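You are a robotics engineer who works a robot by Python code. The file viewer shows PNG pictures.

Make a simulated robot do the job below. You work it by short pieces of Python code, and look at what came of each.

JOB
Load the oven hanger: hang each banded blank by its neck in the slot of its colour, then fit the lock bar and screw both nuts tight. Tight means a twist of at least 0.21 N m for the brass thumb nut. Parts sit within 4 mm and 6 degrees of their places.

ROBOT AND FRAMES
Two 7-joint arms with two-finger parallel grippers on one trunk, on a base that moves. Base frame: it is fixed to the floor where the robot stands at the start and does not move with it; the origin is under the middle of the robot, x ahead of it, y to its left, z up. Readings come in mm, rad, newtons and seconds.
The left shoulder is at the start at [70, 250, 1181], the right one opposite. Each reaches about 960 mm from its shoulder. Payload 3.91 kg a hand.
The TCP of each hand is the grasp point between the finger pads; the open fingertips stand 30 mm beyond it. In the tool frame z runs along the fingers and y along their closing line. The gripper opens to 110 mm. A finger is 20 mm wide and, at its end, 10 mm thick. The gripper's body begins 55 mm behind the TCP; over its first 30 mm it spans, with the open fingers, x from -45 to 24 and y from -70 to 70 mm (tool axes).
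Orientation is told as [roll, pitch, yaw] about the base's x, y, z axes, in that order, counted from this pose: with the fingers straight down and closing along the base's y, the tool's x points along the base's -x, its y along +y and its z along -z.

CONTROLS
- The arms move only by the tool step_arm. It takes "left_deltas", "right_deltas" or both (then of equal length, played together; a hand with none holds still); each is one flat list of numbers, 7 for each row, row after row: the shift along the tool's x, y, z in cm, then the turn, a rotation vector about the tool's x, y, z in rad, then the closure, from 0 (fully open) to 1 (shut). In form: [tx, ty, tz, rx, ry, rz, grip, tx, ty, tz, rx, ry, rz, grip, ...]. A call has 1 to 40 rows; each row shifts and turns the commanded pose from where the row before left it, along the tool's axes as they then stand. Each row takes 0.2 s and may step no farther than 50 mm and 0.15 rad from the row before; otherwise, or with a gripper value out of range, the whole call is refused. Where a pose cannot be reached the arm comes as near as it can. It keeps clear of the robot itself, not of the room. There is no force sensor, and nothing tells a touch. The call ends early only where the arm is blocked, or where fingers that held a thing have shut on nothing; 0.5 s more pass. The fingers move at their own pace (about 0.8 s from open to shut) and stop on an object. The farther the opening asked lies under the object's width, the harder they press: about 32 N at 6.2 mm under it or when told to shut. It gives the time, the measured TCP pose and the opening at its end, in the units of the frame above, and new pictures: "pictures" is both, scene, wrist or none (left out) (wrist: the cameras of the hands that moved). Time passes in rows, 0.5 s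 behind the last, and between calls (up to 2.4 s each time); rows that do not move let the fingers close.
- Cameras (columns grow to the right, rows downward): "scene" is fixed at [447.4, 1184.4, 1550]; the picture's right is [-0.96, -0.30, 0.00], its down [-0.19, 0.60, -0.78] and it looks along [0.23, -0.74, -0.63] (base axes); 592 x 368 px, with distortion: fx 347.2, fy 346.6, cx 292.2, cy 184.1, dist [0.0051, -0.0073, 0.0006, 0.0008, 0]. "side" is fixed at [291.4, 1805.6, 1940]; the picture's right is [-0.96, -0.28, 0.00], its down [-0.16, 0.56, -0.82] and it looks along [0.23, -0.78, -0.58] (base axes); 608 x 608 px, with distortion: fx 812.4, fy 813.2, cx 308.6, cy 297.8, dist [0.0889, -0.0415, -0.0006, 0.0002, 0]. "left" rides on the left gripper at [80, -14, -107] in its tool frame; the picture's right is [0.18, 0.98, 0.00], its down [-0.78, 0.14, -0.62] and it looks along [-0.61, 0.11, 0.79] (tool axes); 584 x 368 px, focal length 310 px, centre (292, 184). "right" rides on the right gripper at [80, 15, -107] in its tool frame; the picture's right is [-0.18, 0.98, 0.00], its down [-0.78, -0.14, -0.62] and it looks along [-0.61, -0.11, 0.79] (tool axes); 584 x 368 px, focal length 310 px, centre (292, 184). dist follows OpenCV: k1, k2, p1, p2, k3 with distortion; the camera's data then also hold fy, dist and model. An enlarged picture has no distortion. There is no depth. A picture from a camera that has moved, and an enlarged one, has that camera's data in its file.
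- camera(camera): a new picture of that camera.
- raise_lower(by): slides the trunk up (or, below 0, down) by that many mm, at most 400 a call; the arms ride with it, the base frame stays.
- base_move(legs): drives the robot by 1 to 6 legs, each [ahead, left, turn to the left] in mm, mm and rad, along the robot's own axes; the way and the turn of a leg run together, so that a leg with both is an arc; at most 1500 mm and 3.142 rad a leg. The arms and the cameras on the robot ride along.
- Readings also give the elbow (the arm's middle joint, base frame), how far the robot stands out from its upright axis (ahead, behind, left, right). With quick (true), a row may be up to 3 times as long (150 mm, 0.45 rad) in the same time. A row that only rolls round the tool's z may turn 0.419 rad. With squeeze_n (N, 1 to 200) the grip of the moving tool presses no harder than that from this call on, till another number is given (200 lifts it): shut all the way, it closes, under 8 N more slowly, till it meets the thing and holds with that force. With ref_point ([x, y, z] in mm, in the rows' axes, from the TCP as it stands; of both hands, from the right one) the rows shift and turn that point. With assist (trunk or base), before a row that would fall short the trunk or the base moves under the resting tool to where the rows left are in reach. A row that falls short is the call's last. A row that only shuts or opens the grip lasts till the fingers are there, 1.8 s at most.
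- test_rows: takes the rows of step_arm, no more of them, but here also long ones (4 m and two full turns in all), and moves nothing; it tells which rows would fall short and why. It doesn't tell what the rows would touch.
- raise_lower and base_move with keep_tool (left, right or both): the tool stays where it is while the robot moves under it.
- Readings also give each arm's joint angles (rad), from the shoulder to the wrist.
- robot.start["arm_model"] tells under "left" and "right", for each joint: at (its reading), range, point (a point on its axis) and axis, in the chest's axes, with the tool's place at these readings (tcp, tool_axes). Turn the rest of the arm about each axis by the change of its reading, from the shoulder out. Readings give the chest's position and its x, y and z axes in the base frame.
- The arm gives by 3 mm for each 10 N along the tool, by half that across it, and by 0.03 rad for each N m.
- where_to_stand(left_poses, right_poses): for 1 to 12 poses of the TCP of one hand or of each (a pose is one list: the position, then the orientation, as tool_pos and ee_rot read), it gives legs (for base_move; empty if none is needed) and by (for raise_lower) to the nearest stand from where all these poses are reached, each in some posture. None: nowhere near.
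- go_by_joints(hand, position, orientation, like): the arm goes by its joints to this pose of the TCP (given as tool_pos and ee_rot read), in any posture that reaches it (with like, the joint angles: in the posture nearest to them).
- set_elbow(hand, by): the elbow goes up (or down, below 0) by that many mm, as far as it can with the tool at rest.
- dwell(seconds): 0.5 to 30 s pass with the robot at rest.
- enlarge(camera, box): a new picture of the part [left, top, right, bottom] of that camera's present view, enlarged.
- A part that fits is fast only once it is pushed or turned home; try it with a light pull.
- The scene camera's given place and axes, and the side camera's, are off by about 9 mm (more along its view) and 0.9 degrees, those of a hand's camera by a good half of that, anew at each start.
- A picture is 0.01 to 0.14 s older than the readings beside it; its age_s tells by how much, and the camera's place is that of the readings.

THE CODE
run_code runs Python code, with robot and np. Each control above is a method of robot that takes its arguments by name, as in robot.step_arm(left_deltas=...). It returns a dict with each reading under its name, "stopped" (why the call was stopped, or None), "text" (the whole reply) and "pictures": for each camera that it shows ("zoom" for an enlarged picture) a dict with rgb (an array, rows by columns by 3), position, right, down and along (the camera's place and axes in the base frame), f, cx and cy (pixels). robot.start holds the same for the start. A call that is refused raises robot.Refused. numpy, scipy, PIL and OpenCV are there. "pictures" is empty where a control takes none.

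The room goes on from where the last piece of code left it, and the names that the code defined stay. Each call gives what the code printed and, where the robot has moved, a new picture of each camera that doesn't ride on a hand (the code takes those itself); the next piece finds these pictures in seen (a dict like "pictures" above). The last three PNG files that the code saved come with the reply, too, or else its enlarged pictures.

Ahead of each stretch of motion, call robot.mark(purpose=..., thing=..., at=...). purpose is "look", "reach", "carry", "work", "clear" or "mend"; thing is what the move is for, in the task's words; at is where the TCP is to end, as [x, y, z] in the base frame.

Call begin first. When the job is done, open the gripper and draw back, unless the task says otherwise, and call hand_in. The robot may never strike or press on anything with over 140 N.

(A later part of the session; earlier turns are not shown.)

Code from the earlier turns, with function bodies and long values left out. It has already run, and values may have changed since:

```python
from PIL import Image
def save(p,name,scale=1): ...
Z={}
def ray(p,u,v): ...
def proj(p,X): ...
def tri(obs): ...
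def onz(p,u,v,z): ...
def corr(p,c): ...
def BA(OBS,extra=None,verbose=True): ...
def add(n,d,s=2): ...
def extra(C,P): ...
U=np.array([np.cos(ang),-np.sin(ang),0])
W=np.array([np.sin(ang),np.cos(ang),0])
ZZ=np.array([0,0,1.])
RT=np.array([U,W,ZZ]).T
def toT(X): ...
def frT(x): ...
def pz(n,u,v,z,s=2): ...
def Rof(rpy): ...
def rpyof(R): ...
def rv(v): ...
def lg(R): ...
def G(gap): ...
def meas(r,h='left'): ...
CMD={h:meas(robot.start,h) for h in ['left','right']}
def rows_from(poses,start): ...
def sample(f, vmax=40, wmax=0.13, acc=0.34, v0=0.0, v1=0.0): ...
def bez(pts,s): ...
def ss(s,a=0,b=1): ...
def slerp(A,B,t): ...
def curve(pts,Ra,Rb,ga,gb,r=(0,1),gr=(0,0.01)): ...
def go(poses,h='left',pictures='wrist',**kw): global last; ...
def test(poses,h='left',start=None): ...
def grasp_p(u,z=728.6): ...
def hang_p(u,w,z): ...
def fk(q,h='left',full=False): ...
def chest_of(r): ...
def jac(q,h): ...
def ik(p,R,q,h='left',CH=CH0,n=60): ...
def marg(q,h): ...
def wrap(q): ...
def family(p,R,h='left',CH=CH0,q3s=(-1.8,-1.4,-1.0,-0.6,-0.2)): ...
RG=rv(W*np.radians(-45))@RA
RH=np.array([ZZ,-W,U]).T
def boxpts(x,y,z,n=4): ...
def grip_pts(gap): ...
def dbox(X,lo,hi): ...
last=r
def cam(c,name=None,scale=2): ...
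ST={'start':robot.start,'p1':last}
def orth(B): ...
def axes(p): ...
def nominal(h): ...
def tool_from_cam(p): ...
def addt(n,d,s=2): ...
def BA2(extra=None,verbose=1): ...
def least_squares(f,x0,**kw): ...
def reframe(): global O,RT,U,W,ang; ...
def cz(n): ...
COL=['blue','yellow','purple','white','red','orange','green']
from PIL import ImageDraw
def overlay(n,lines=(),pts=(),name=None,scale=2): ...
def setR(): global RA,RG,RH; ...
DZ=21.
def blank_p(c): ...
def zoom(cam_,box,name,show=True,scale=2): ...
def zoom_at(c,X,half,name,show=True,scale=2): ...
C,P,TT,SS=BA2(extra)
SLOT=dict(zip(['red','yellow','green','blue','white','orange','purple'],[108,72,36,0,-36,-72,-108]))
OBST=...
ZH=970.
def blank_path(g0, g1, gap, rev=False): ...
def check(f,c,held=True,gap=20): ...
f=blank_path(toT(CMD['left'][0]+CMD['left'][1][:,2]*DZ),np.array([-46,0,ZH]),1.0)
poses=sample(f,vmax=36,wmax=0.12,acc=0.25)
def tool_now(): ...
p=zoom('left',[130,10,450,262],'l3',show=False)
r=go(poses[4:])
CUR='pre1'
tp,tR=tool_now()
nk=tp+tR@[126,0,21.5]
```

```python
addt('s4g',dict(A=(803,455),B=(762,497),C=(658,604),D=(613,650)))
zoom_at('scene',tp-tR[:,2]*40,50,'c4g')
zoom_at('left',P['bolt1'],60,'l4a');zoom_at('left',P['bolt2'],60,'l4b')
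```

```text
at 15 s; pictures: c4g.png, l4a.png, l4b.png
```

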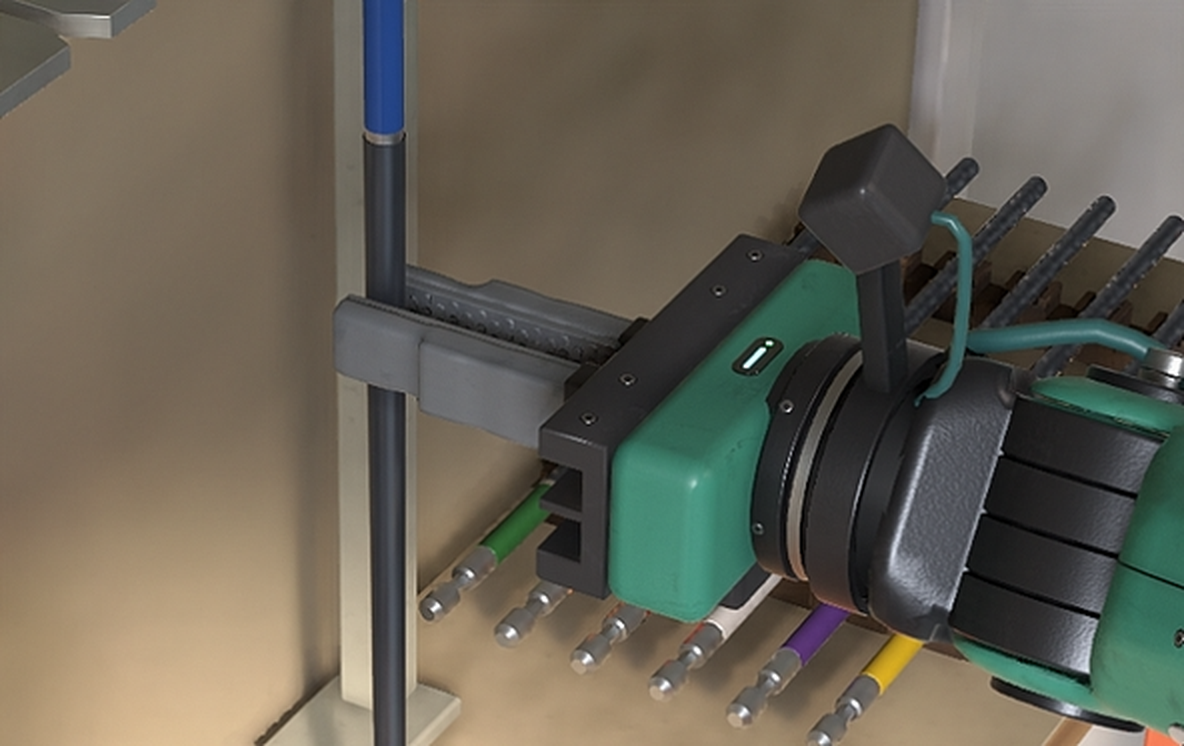

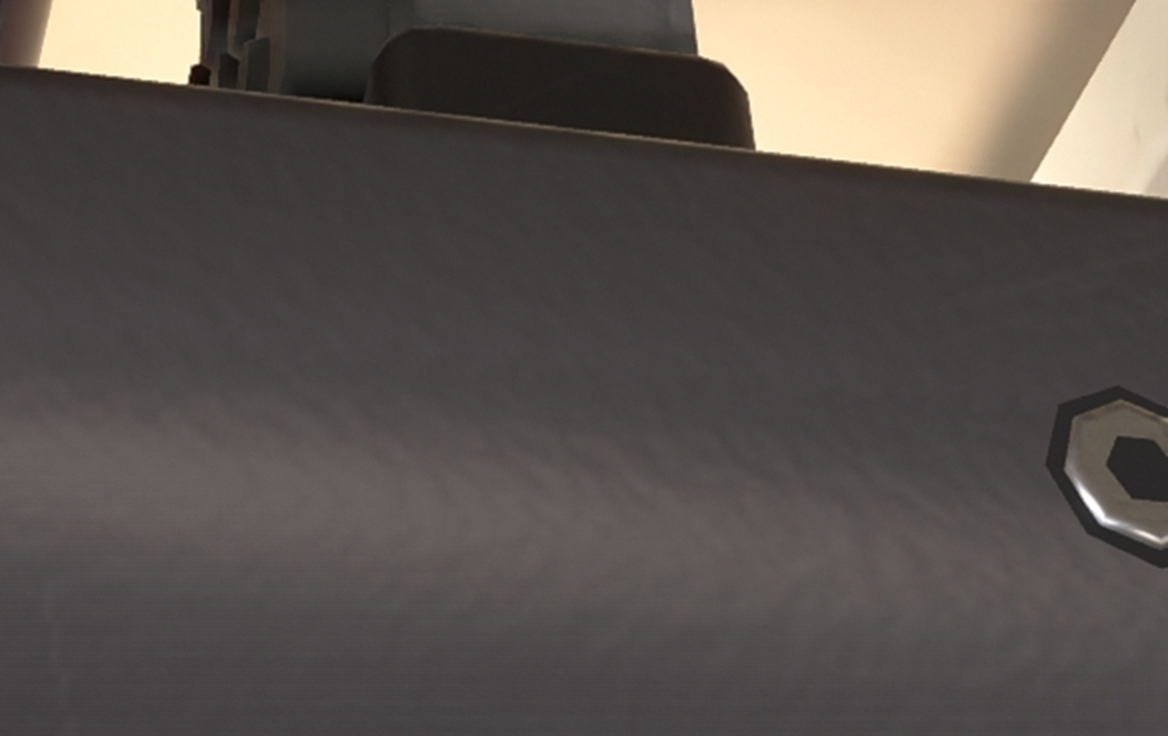

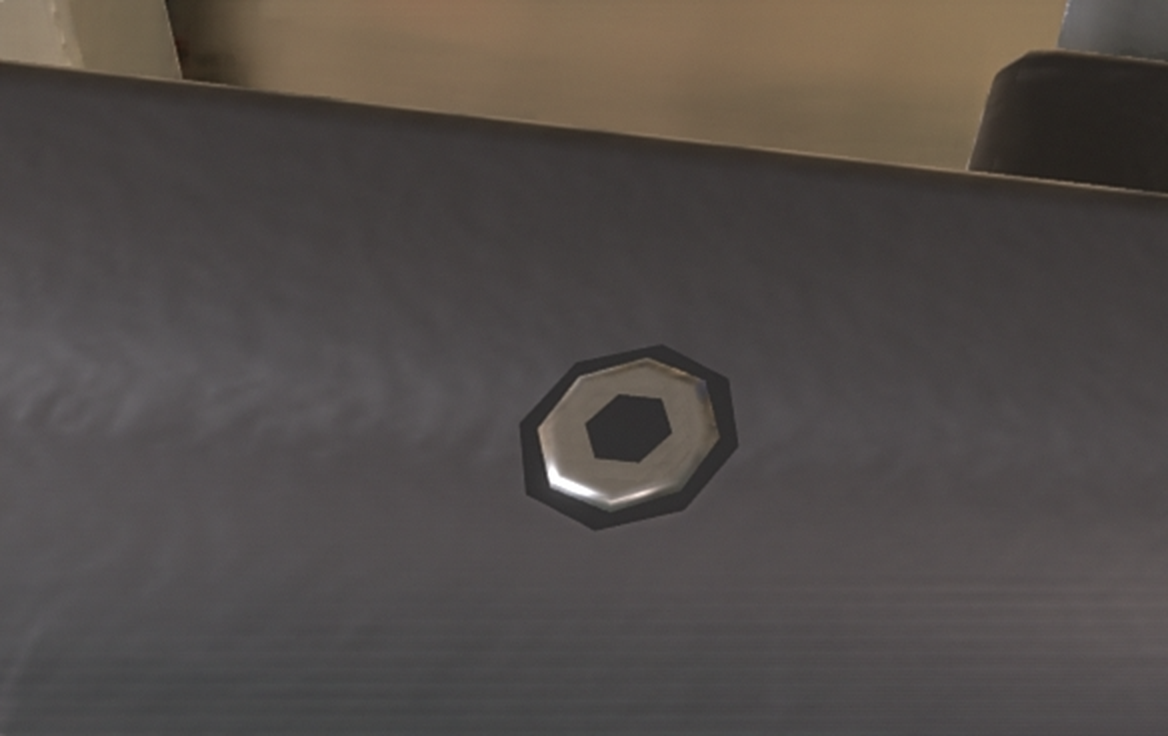

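```python
Z['l4']['st']='pre1'
addt('c4g',dict(A=(754,255),B=(718,291),C=(628,379),D=(588,418)))
C,P,TT,SS=BA2(extra); reframe(); setR()
for k in ['T0b','T3b','T4a','T7a','S4','S5','S6','hd_yellow','hd_green']: print(k,toT(P[k]).round(1))
tp,tR=SS['left','pre1']; print('tool',toT(tp),(tR.T@RT))
def onplane(n,u,v,p0,nrm,s=2):
    o,d=ray(cz(n),u/s,v/s); return o+d*((p0-o)@nrm)/(d@nrm)
for n,uv in [('s4',(601,499)),('s4',(602,582)),('s4',(602.5,642)),('s4',(603.5,734)),('c4',(596,277)),('c4',(596.5,360)),('c4',(597,421)),('c4',(598,509))]:
    X=onplane(n,*uv,tp,tR[:,1]); print(n,toT(X).round(1),(tR.T@(X-tp)).round(1))
overlay('l4',[[frT([u,w,z]) for z in (720,1050)] for u in(44,64) for w in(-170,-150,150,170)])
```

```text
cC [('nut1', [1.3, -2.1])]
lA [('nut1', [-3.0, 1.7])]
cB [('hd_yellow', [-0.3, 2.3]), ('hd_blue', [-1.4, 2.4])]
s2 [('hd_yellow', [-0.3, -4.0]), ('hd_blue', [0.8, -2.4])]
s1a [('rk2a', [0.1, 3.1])]
rms 0.5696735961127439
scene [ 3.   6.5 -5.4] [-0.02   0.007 -0.016]
side [ 1.1  1.8 11.7] [ 0.006  0.002 -0.004]
left [ 6.9 -7.3 -2.3] [-0.012  0.005 -0.006]
right [-0.6 -0.2  9.9] [ 0.003  0.012 -0.005]
('left', 'g1') [ 0.018  0.372 -0.057  0.    -0.    -0.   ]
('left', 'lift1') [-0.113 -0.225  0.357  0.     0.     0.   ]
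('left', 'p1') [-0.604 -0.041  0.248 -0.    -0.     0.001]
('left', 'pre1') [ 0.181  0.225 -0.437  0.    -0.     0.   ]
('left', 'start') [ 0.394 -0.295 -0.089  0.    -0.001 -0.   ]
('right', 'p1') [ 0.076 -0.065  0.032 -0.    -0.    -0.   ]
('right', 'start') [-0.064  0.056 -0.053  0.     0.     0.   ]
frame 12.225863392933212 [793.112 278.028   0.   ] plate z 1098.933792986684
T0b [ -29.9  116.2 1098.9]
T3b [ -30.     8.5 1098.9]
T4a [ -30.    -8.4 1098.9]
T7a [ -30.  -116.5 1098.9]
S4 [   2.6   -3.1 1098.9]
S5 [   2.9  -39.1 1098.9]
S6 [   3.   -75.1 1098.9]
hd_yellow [ -97.3 -190.7  724.9]
hd_green [  53.  -190.5  724.7]
tool [-67.034  -1.308 969.252] [[ 0.003  0.006  1.   ]
 [ 0.003 -1.     0.006]
 [ 1.     0.003 -0.003]]
s4 [ -43.8   -0.4 1113.3] [144.2  -0.   22.8]
s4 [ -43.9   -0.5 1099.4] [130.2  -0.   22.7]
s4 [ -43.9   -0.5 1089.2] [120.   -0.   22.7]
s4 [ -44.    -0.6 1073.5] [104.3  -0.   22.7]
c4 [ -43.7   -0.4 1113.4] [144.2  -0.   22.8]
c4 [ -43.7   -0.5 1099.4] [130.2   0.   22.9]
c4 [ -43.8   -0.5 1089. ] [119.8  -0.   22.9]
c4 [ -43.9   -0.6 1073.7] [104.6  -0.   22.8]
at 15 s; pictures: l4_o.png
```

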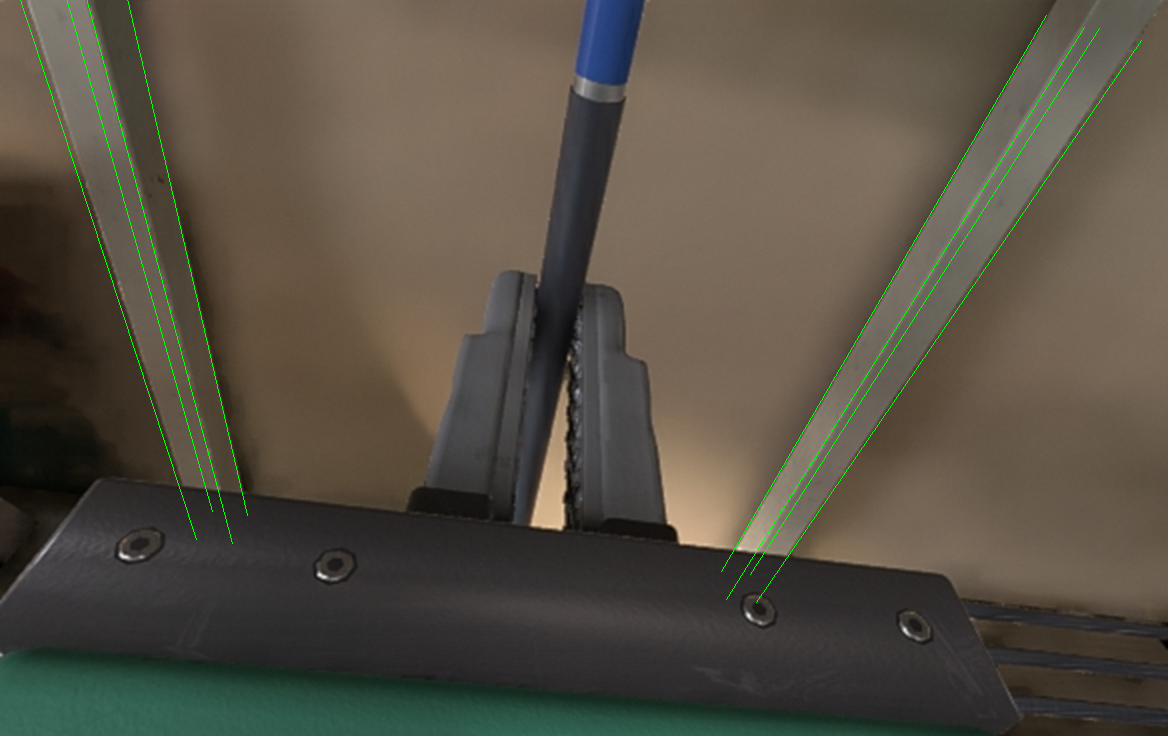

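```python
def insert_poses(neck_top,w):
    # neck_top: measured underside of the head (table frame)
    p0,R=CMD['left']; dw=w+0.2-neck_top[1]; dz=1101.2-neck_top[2]; du=0.0-neck_top[0]
    out=[]
    for fu,fl,dn in [(0.07,0.7,0),(0.2,1,0),(0.38,1,0),(0.58,1,0),(0.76,1,0),(0.9,1,0),(0.98,1,-0.3),(1,1,-1.2),(1,1,-2.3)]:
        out.append((p0+U*du*fu+W*dw*fl+ZZ*(dz*fl+dn),R,1.0))
    return out
r=go(insert_poses([-43.8,-0.5,1099.4],0)); CUR='in1'; ST[CUR]=r
def look_slot(w,n):
    X=frT([0,w,1098.9])
    zoom_at('side',X,42,'s'+n,show=False); zoom_at('scene',X,32,'c'+n,show=False)
    for k in('s','c'): overlay(k+n,[],[X,X+ZZ*14])
look_slot(0,'5')
```

```text
t 16.6 rows 9 stopped None | T [-23.7   0.4 968.6] err [-0.6 -0.5 -0.9] [-0.005  0.004  0.001] gap 9.7 q [1.269, 0.906, -1.691, 1.634, -0.707, -0.651, -0.981] chest [4.5, 0.7, 1181.4]
at 17 s; pictures: scene, side, s5_o.png, c5_o.png
```

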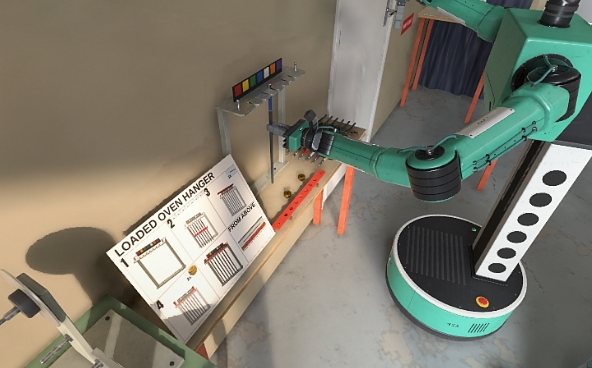

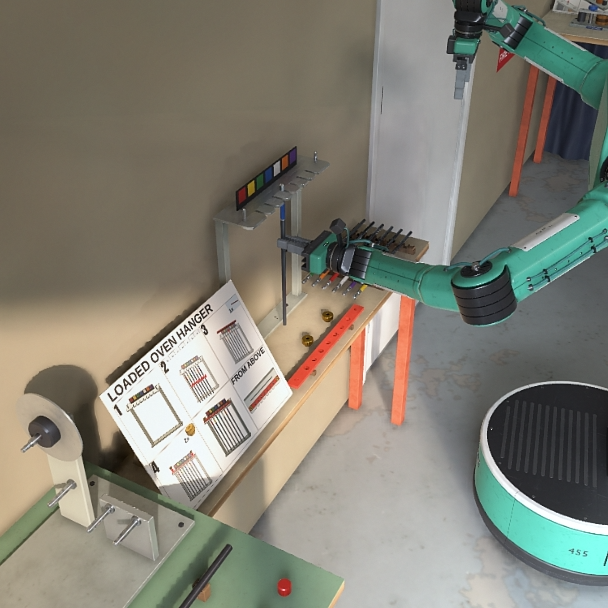

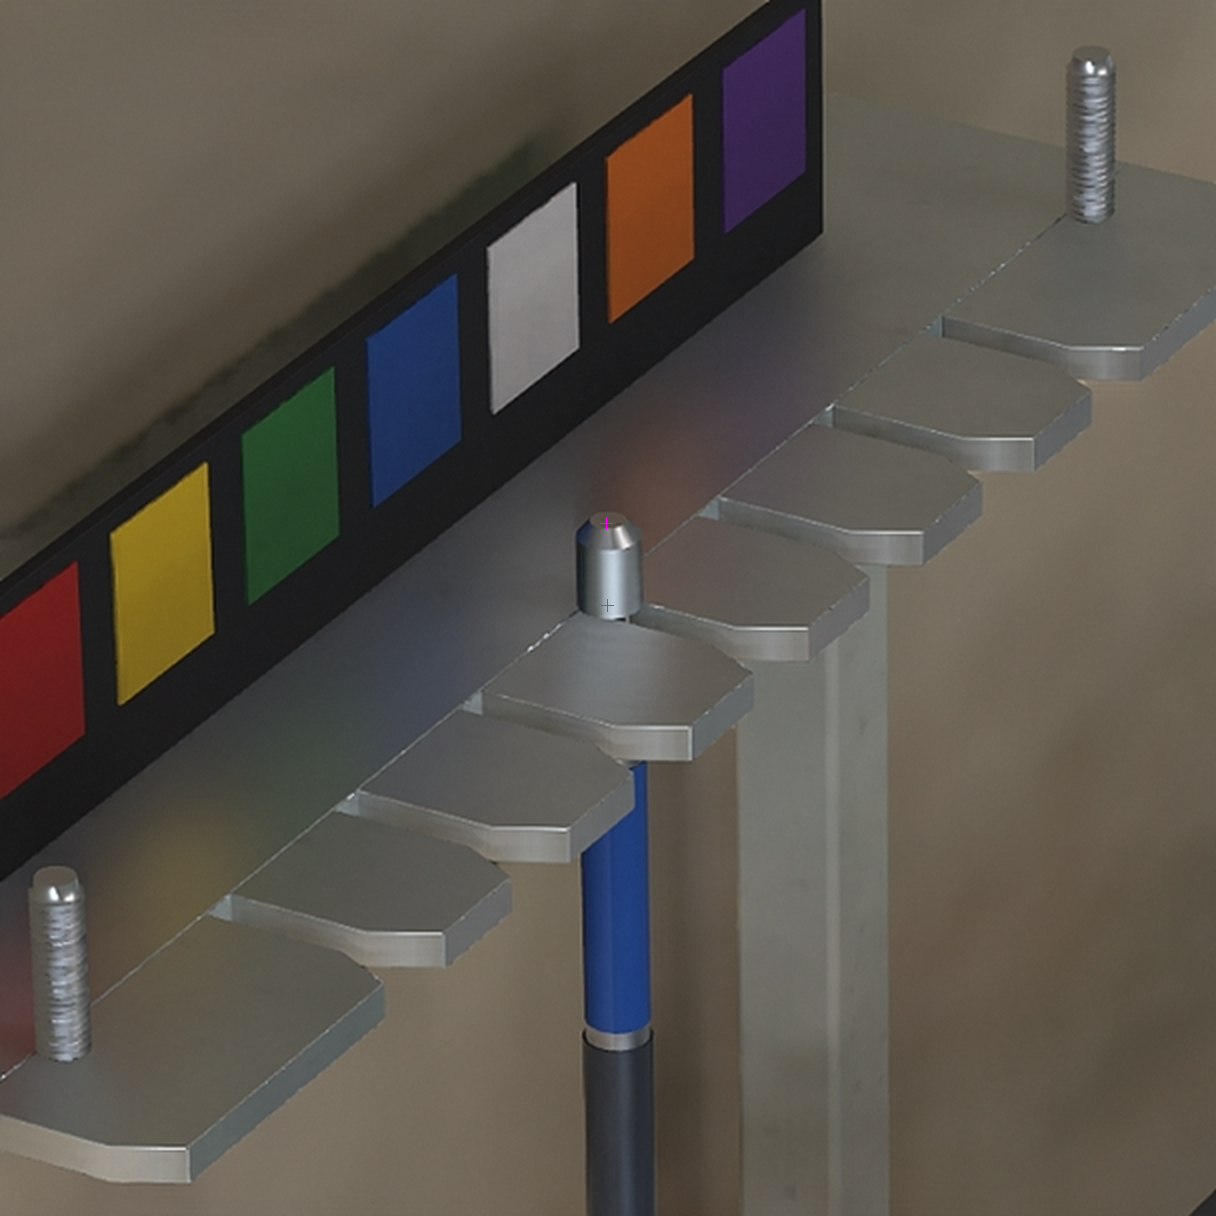

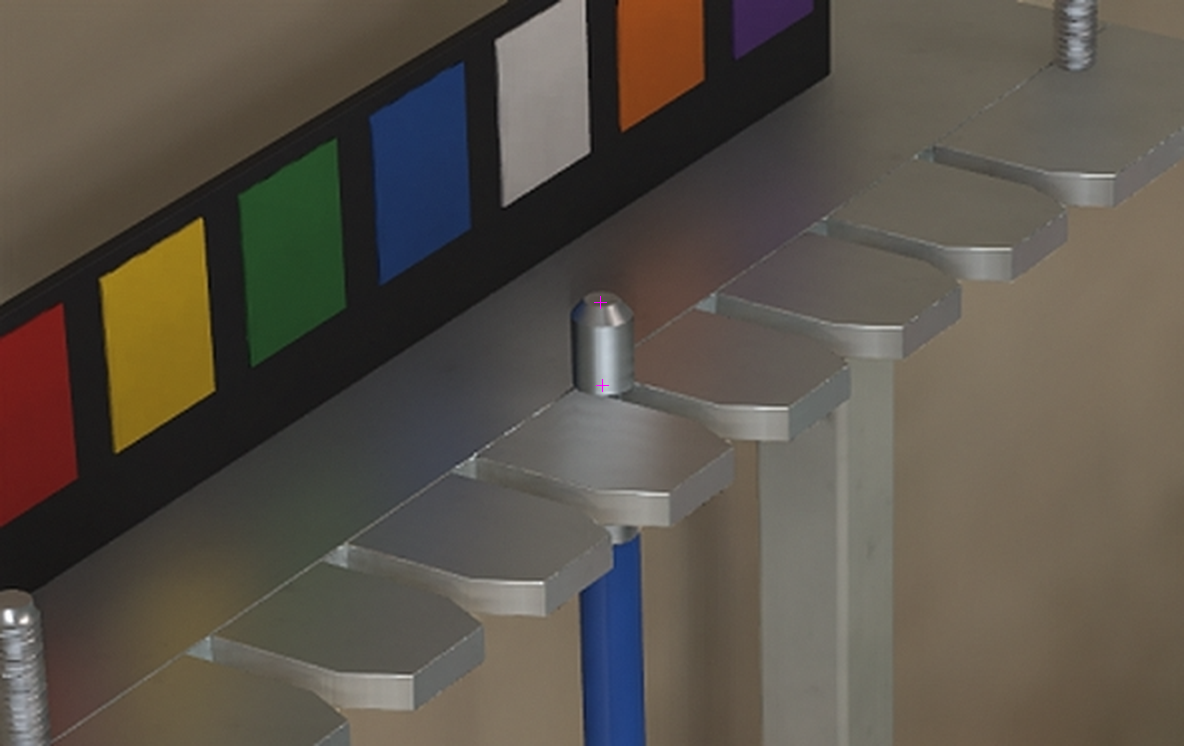

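```python
def release(c):
    p0,R=CMD['left']; p1=p0-U*40
    robot.mark(purpose='clear',thing=c+' banded blank',at=p1.tolist())
    return go([(p0,R,G(20))]+[(p0-U*d,R,G(20)) for d in (6,20,40)],pictures='none')
def reach_path(c):
    p0,R=CMD['left']; gp=blank_p(c)+RG[:,2]*1.0; a=toT(p0); b=toT(gp)
    pts=[p0,frT([-130,a[1],a[2]]),frT([min(-150,b[0]-70),b[1]+30,900]),gp-RG[:,2]*90,gp-RG[:,2]*45,gp]
    return curve(pts,R,RG,G(20),G(20),r=(0.02,0.85)),gp
def reach(c):
    f,gp=reach_path(c); print(c,check(f,c,held=False))
    # slower over the last 30 mm
    S=np.linspace(0,1,201); s1=S[[np.linalg.norm(f(s)[0]-gp)<32 for s in S]][0]
    poses=sample(lambda s:f(s*s1),vmax=42,wmax=0.135,acc=0.3,v1=0.35)+sample(lambda s:f(s1+s*(1-s1)),vmax=13,acc=0.3,v0=1)
    robot.mark(purpose='reach',thing=c+' banded blank',at=gp.tolist())
    return go(poses,pictures='none')
def look_grasp(n):
    p=zoom('left',[150,0,450,190],'l'+n,show=False); tp,tR=tool_from_cam(p)
    overlay('l'+n,[[tp+tR@[x,0,21] for x in(75,-60)]],[tp+tR@[x,0,15.5] for x in (50,55,60)])
release('blue')
r=reach('yellow'); CUR='g2'; ST[CUR]=r
look_grasp('6')
zoom_at('side',frT([0,0,1098.9]),42,'s6',show=False); overlay('s6',[],[frT([0,0,1098.9]),frT([0,0,1112.9])],scale=1)
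```

```text
t 18.2 rows 4 stopped None | T [-62.1   0.1 969.4] err [ 0.9 -0.7 -0.1] [-0.002  0.     0.002] gap 19.9 q [1.262, 0.983, -1.716, 1.756, -0.717, -0.705, -0.995] chest [4.2, 0.6, 1181.7]
yellow {'table': (5, 0.97), 'lying_purple': (10, 0.97)}
t 23.3 rows 21 stopped None | T [-111.7 -334.1  739.1] err [-0.4  0.5  0.4] [-0.001 -0.001  0.004] gap 19.9 q [0.747, 0.288, -1.332, 1.592, 0.077, -1.159, -0.401] chest [4.4, -0.9, 1180.2]
at 23 s; pictures: scene, side, l6_o.png, s6_o.png
```

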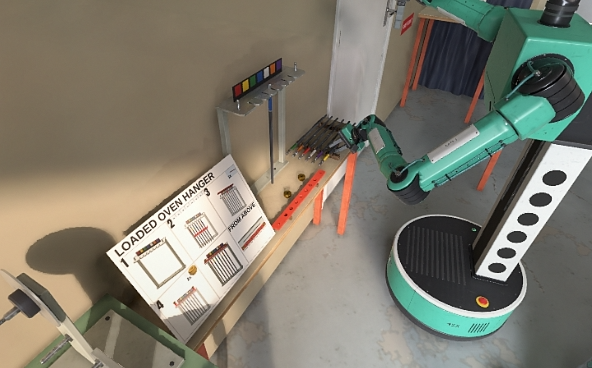

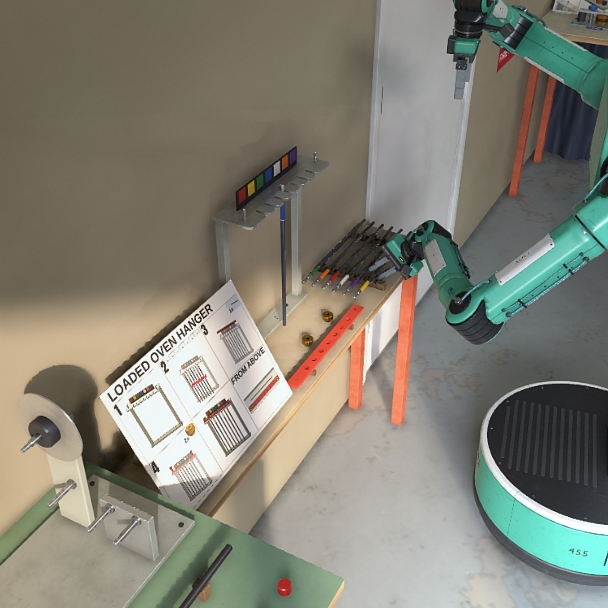

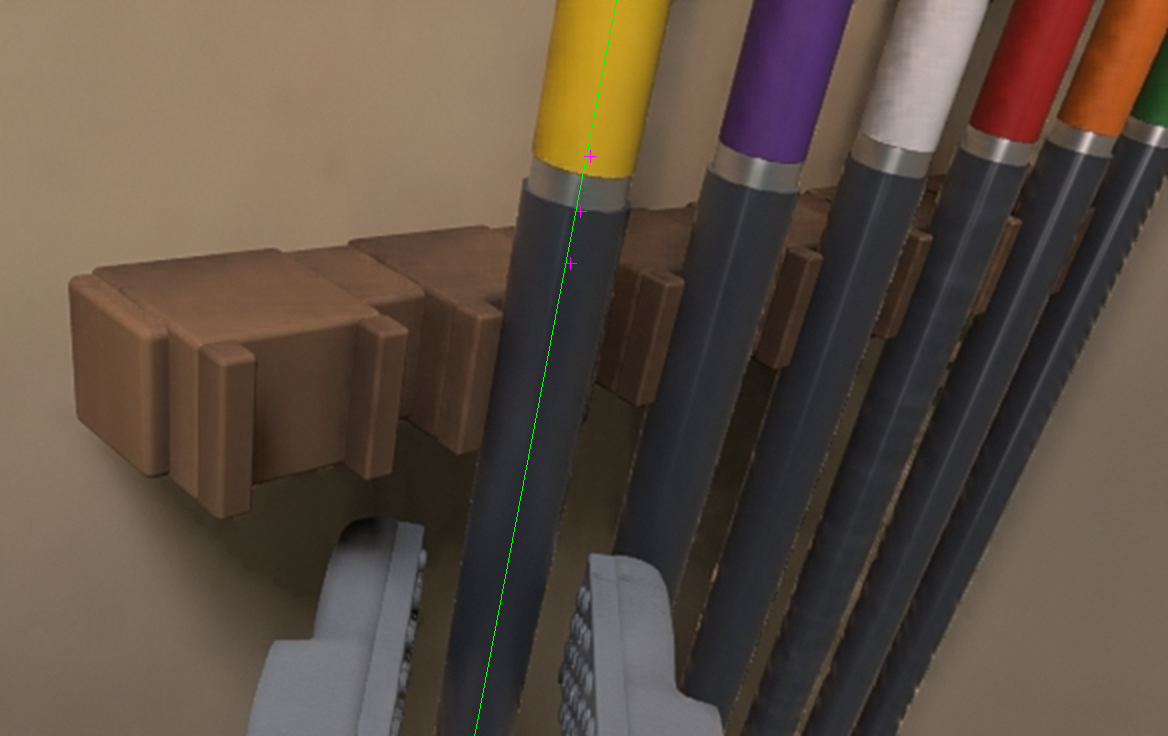

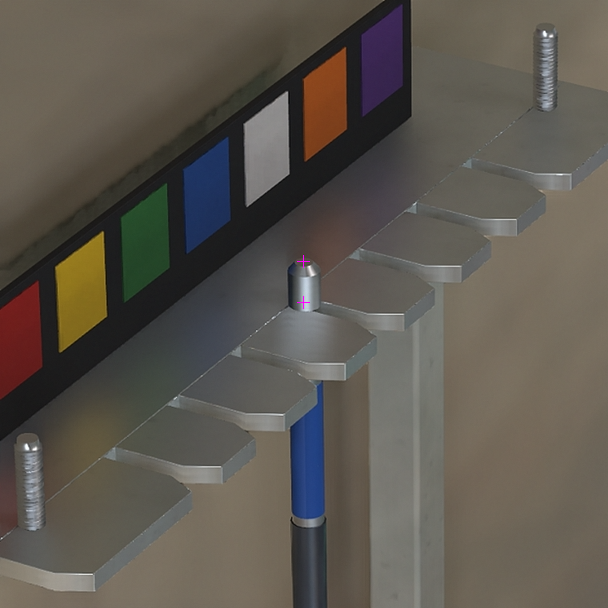

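```python
def carry(c,zh):
    p0,R=CMD['left']; go([(p0,R,1.0)],pictures='none')
    assert 8<last['left_finger_gap']<12
    f=blank_path(toT(p0+R[:,2]*DZ),np.array([-45,SLOT[c]+0.3,zh]),1.0); print(check(f,c))
    robot.mark(purpose='carry',thing=c+' banded blank',at=(frT([0,SLOT[c],zh-2])-RH[:,2]*DZ).tolist())
    return go(sample(f,vmax=38,wmax=0.125,acc=0.25),pictures='none')
def tile(items,name,half=60,scale=4):
    ims=[]
    for n,X,pts in items:
        p=cz(n); u,v=np.round(proj(p,X)).astype(int); box=(u-half,v-half,u+half,v+half)
        im=Image.fromarray(p['rgb']).crop(box).resize((2*half*scale,)*2,Image.BICUBIC); d=ImageDraw.Draw(im)
        for Y in pts:
            x,y=(proj(p,Y)-box[:2])*scale; d.line([x-6,y,x+6,y],fill=(255,0,255)); d.line([x,y-6,x,y+6],fill=(255,0,255))
        q=dict(Z[n]); q['f']=q['f']*scale; q['cx']=(q['cx']-box[0])*scale+len(ims)*2*half*scale; q['cy']=(q['cy']-box[1])*scale; Z[name+str(len(ims))]=q
        ims.append(np.array(im))
    Image.fromarray(np.hstack(ims)).save(name+'.png')
def look_neck(n):
    global tp,tR
    tp,tR=tool_now(); nk=tp+tR@[129,0,22]
    zoom_at('side',nk,42,'s'+n,show=False); zoom_at('scene',nk,32,'c'+n,show=False)
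    pts=[tp+tR@[x,0,22] for x in (143,129,119)]
    tile([('s'+n,nk,pts),('c'+n,nk,pts)],'nk'); print('pred head underside',toT(nk).round(1))
def neck_meas(uv0,uv1):
    # pixel of the head's top centre in the two tiles
    X=[toT(onplane('nk%d'%i,*uv,tp,tR[:,1],s=1))-[0,0,14] for i,uv in enumerate((uv0,uv1))]; print(np.round(X,1)); return np.mean(X,0)
r=carry('yellow',973); CUR='pre2'; ST[CUR]=r; look_neck('7')
```

```text
t 23.9 rows 1 stopped None | T [-112.1 -334.   739.1] err [-0.8  0.5  0.4] [-0.001 -0.001  0.004] gap 10.0 q [0.745, 0.288, -1.332, 1.593, 0.077, -1.159, -0.401] chest [4.4, -0.9, 1180.2]
{'table': (23, 0.04), 'lying_purple': (20, 0.04), 'plate': (17, 0.97)}
t 28.9 rows 21 stopped None | T [-65.   75.1 973.2] err [1.  2.8 0.2] [ 0.001 -0.002  0.003] gap 10.0 q [1.07, 1.072, -1.436, 1.662, -0.862, -0.489, -0.925] chest [4.8, 1.4, 1181.3]
pred head underside [ -43.5   74.6 1102.2]
at 29 s; pictures: scene, side, nk.png
```

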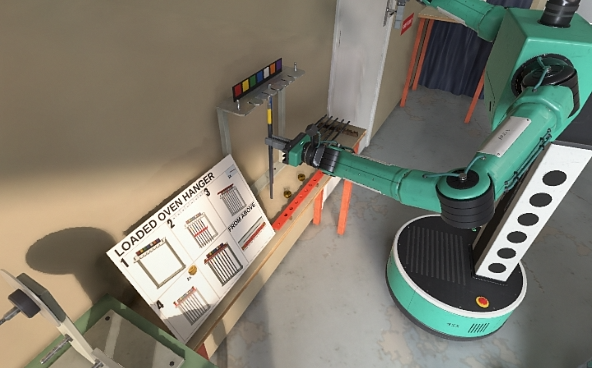

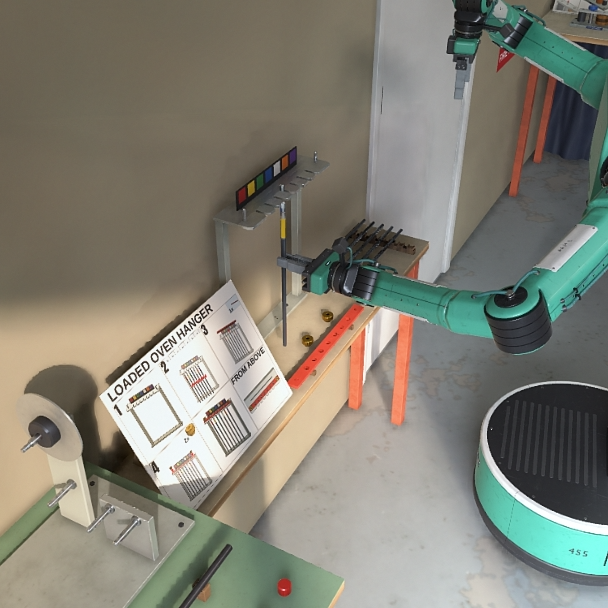

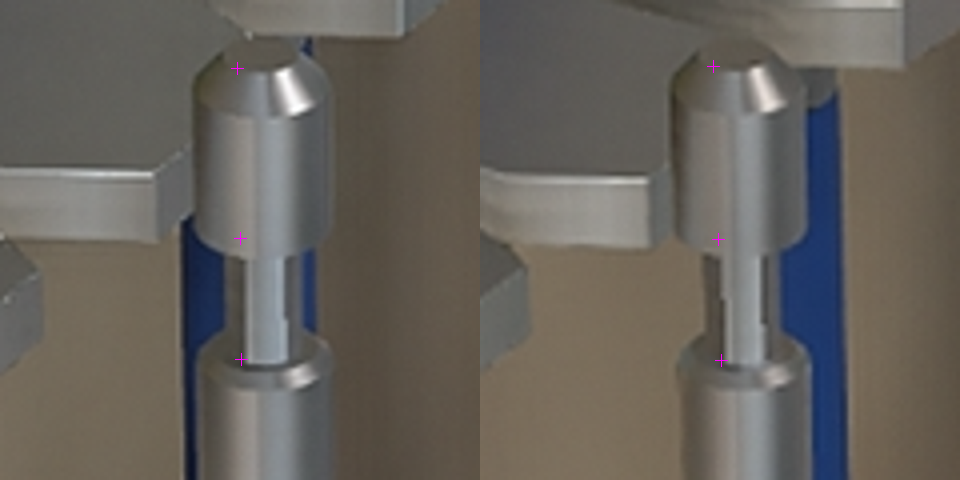

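```python
nt=neck_meas((258,54),(736,55))
p=zoom('left',[200,0,584,242],'l7',show=False); b=tool_from_cam(p); print('cam-derived',toT(b[0]),toT(b[0]+b[1]@[129,0,22]))
overlay('l7',[[frT([0,0.2,z]) for z in (800,1050)]]+[[frT([u,w,z]) for z in (720,1050)] for u,w in((44,-170),(64,-150))]+[[b[0]+b[1]@[x,0,21] for x in(75,-60)]],[b[0]+b[1]@[x,0,15.5] for x in (50,55,60)])
zoom_at('side',tp-tR[:,2]*40,42,'s7g',show=False); overlay('s7g',[],[tp+tR@TT[k] for k in 'ABCD'])
```

```text
[[ -45.3   74.6 1103.9]
 [ -45.6   74.6 1103.7]]
cam-derived [-65.58   74.213 973.215] [ -43.853   74.137 1102.261]
at 29 s; pictures: l7_o.png, s7g_o.png
```

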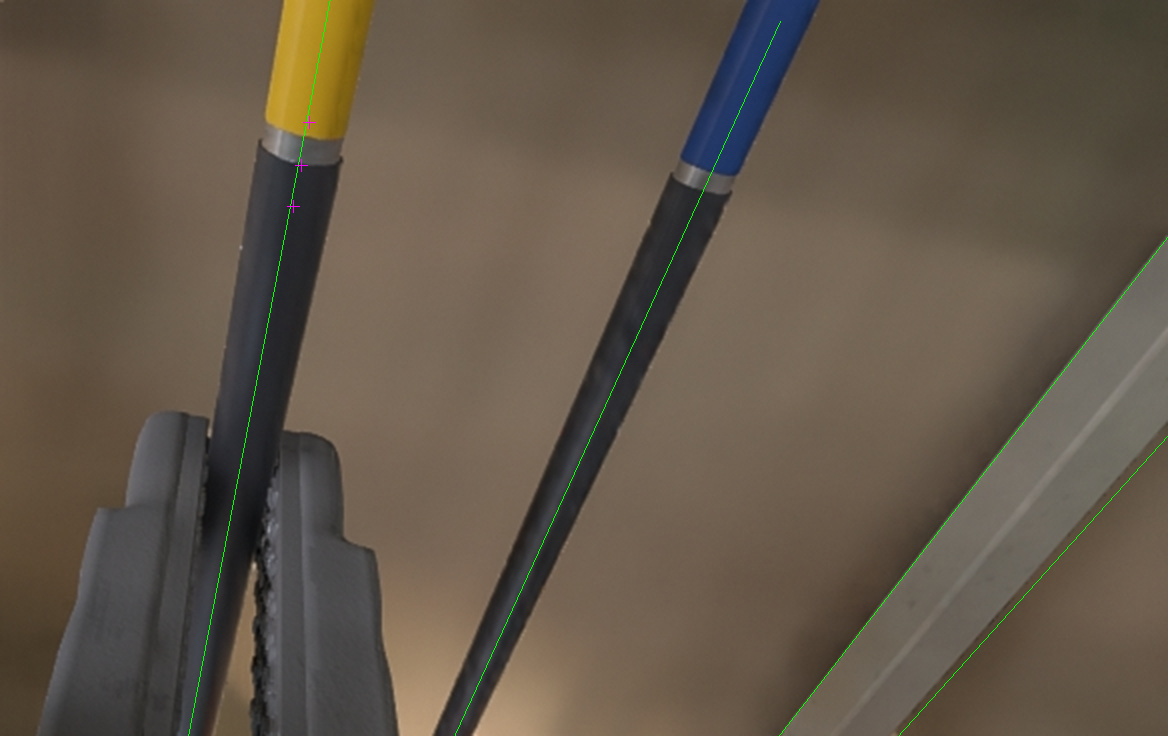

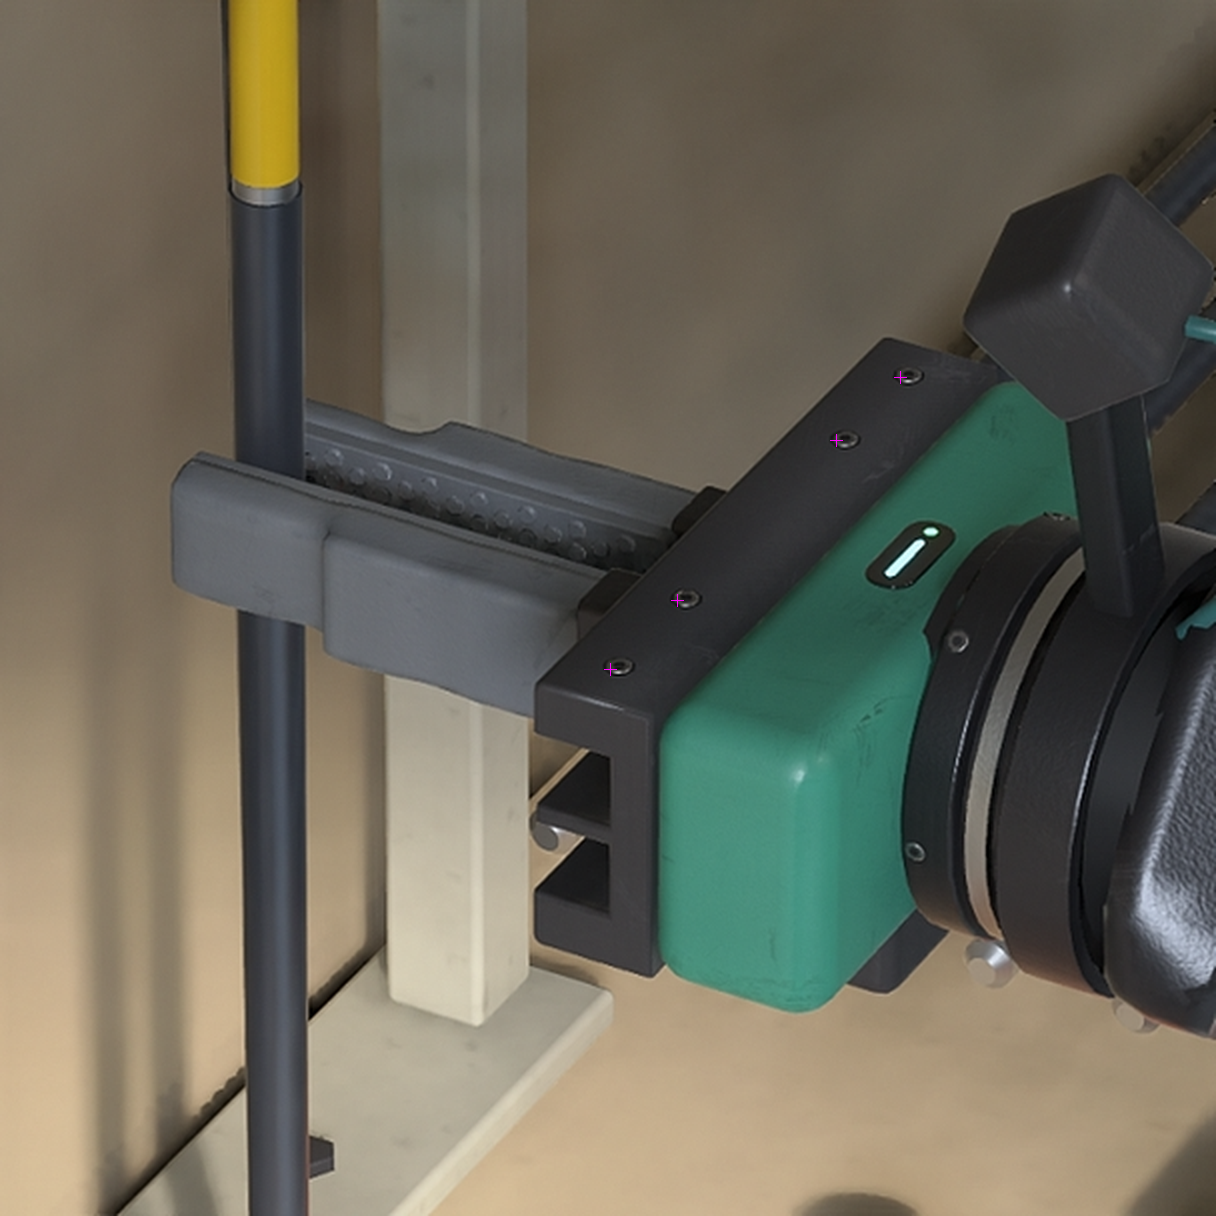

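```python
def look_slot(w,n):
    X=frT([0,w,1098.9])
    zoom_at('side',X,42,'s'+n,show=False); zoom_at('scene',X,32,'c'+n,show=False)
    tile([('s'+n,X,[X,X+ZZ*14]),('c'+n,X,[X,X+ZZ*14])],'sl',half=80,scale=3)
r=go(insert_poses([-44.8,73.6,1103.2],72),pictures='none'); CUR='in2'; ST[CUR]=r
look_slot(72,'8')
```

```text
t 31.0 rows 9 stopped None | T [-20.9  72.6 968.7] err [0.3 1.7 0. ] [-0.004 -0.003  0.002] gap 10.0 q [1.108, 0.967, -1.443, 1.518, -0.88, -0.447, -0.892] chest [4.8, 0.5, 1181.1]
at 31 s; pictures: scene, side, sl.png
```

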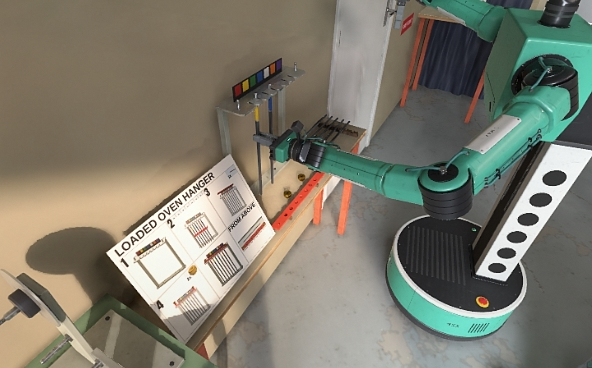

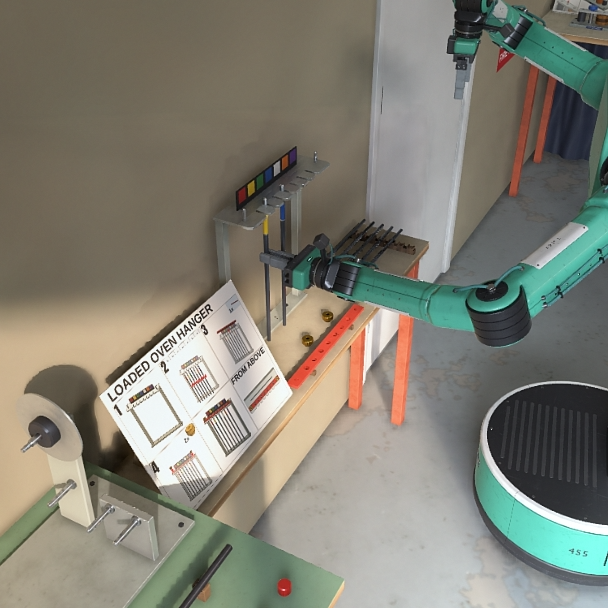

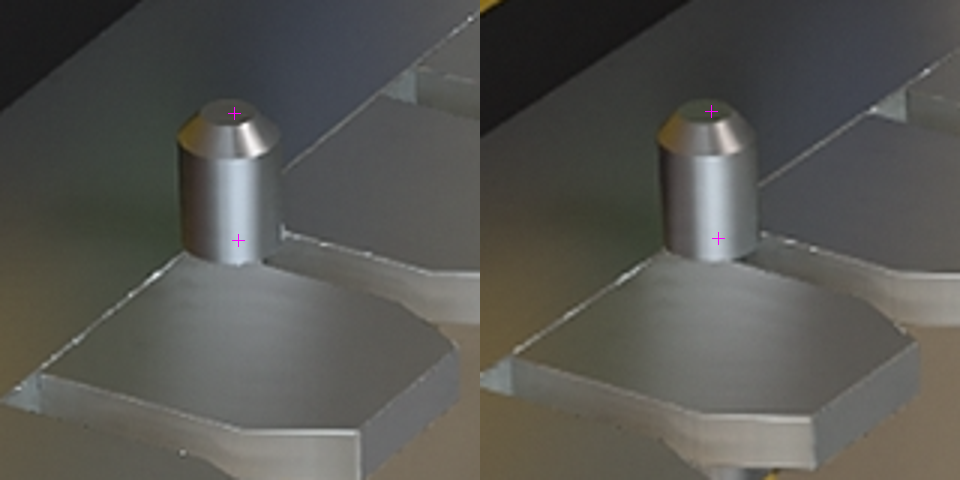

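```python
release('yellow')
r=reach('purple'); CUR='g3'; ST[CUR]=r
def look_grasp(n):
    p=zoom('left',[150,0,450,190],'l'+n,show=False); tp,tR=tool_from_cam(p)
    overlay('l'+n,[[tp+tR@[x,0,21] for x in(75,-60)]],[tp+tR@[x,0,15.5] for x in (50,55,60)],scale=1)
look_grasp('9'); look_slot(72,'9')
```

```text
t 33.2 rows 4 stopped None | T [-61.2  71.6 970. ] err [0.  0.7 1.3] [ 0.001  0.003 -0.   ] gap 19.9 q [1.08, 1.056, -1.452, 1.649, -0.855, -0.492, -0.929] chest [4.7, 0.5, 1181.0]
purple {'table': (5, 0.97), 'lying_white': (10, 0.97)}
t 38.2 rows 21 stopped None | T [ -82.1 -335.8  739.3] err [-0.6 -0.9  0.6] [ 0.001 -0.003  0.001] gap 19.9 q [0.709, 0.229, -1.218, 1.501, 0.068, -1.122, -0.52] chest [4.0, -1.7, 1180.8]
at 38 s; pictures: scene, side, l9_o.png, sl.png
```

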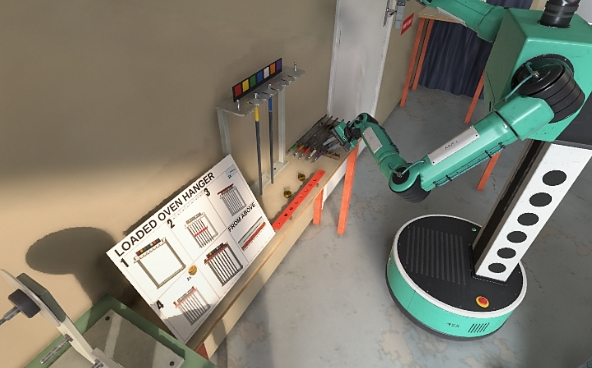

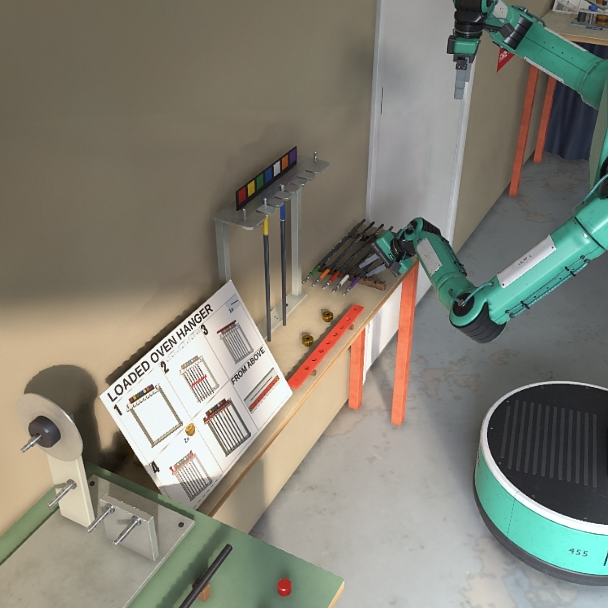

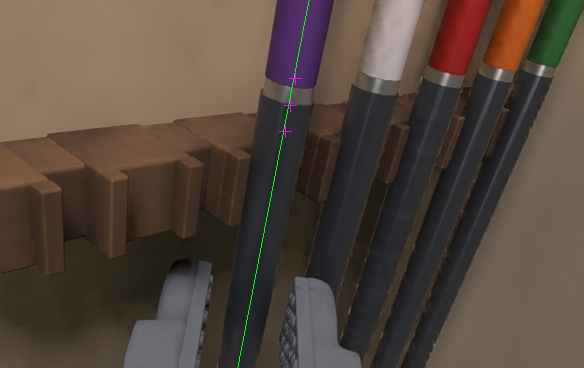

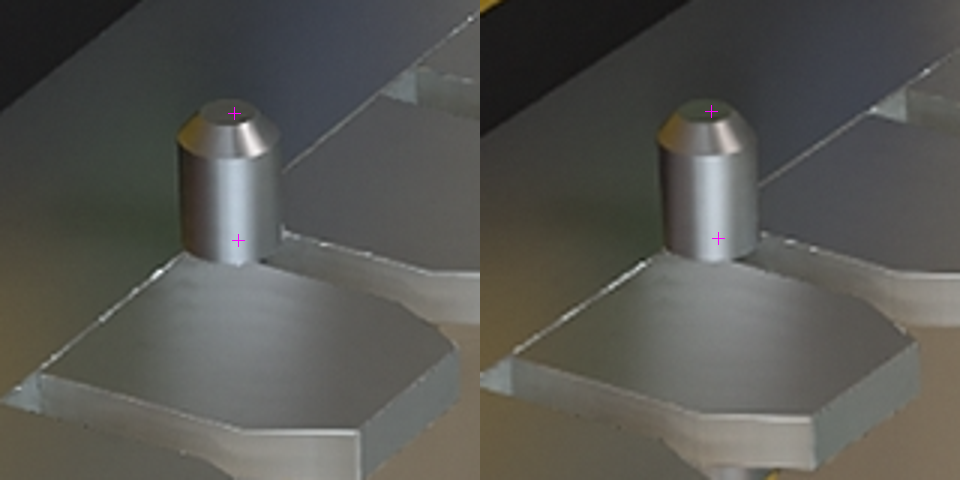

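```python
def look_lat(c,n):
    global tp,tR
    p=zoom('left',[60,0,540,302],'l'+n,show=False); SS['left',CUR]=(tp,tR)
    overlay('l'+n,[[frT([0,SLOT[k]+0.2,z]) for z in (800,1050)] for k in COL[:COL.index(c)]]+[[tp+tR@[x,0,21] for x in(75,-60)]],[tp+tR@[x,0,15.5] for x in (50,55,60)])
r=carry('purple',971.7); CUR='pre3'; ST[CUR]=r; look_neck('10'); look_lat('purple','10')
```

```text
t 38.8 rows 1 stopped None | T [ -81.8 -335.6  739. ] err [-0.3 -0.6  0.3] [0.002 0.001 0.   ] gap 10.0 q [0.709, 0.229, -1.218, 1.501, 0.07, -1.122, -0.522] chest [4.1, -1.7, 1180.7]
{'table': (23, 0.04), 'lying_white': (20, 0.04), 'bar': (25, 0.78), 'nuts': (14, 0.97), 'plate': (17, 0.97)}
t 43.9 rows 21 stopped None | T [ -65.5 -108.   971.6] err [ 0.5 -0.3 -0.1] [-0.003  0.002  0.002] gap 10.0 q [1.159, 0.833, -1.6, 1.861, -0.567, -0.888, -1.262] chest [4.8, 0.4, 1181.8]
pred head underside [ -42.8 -107.4 1100.3]
at 44 s; pictures: scene, side, nk.png, l10_o.png
```

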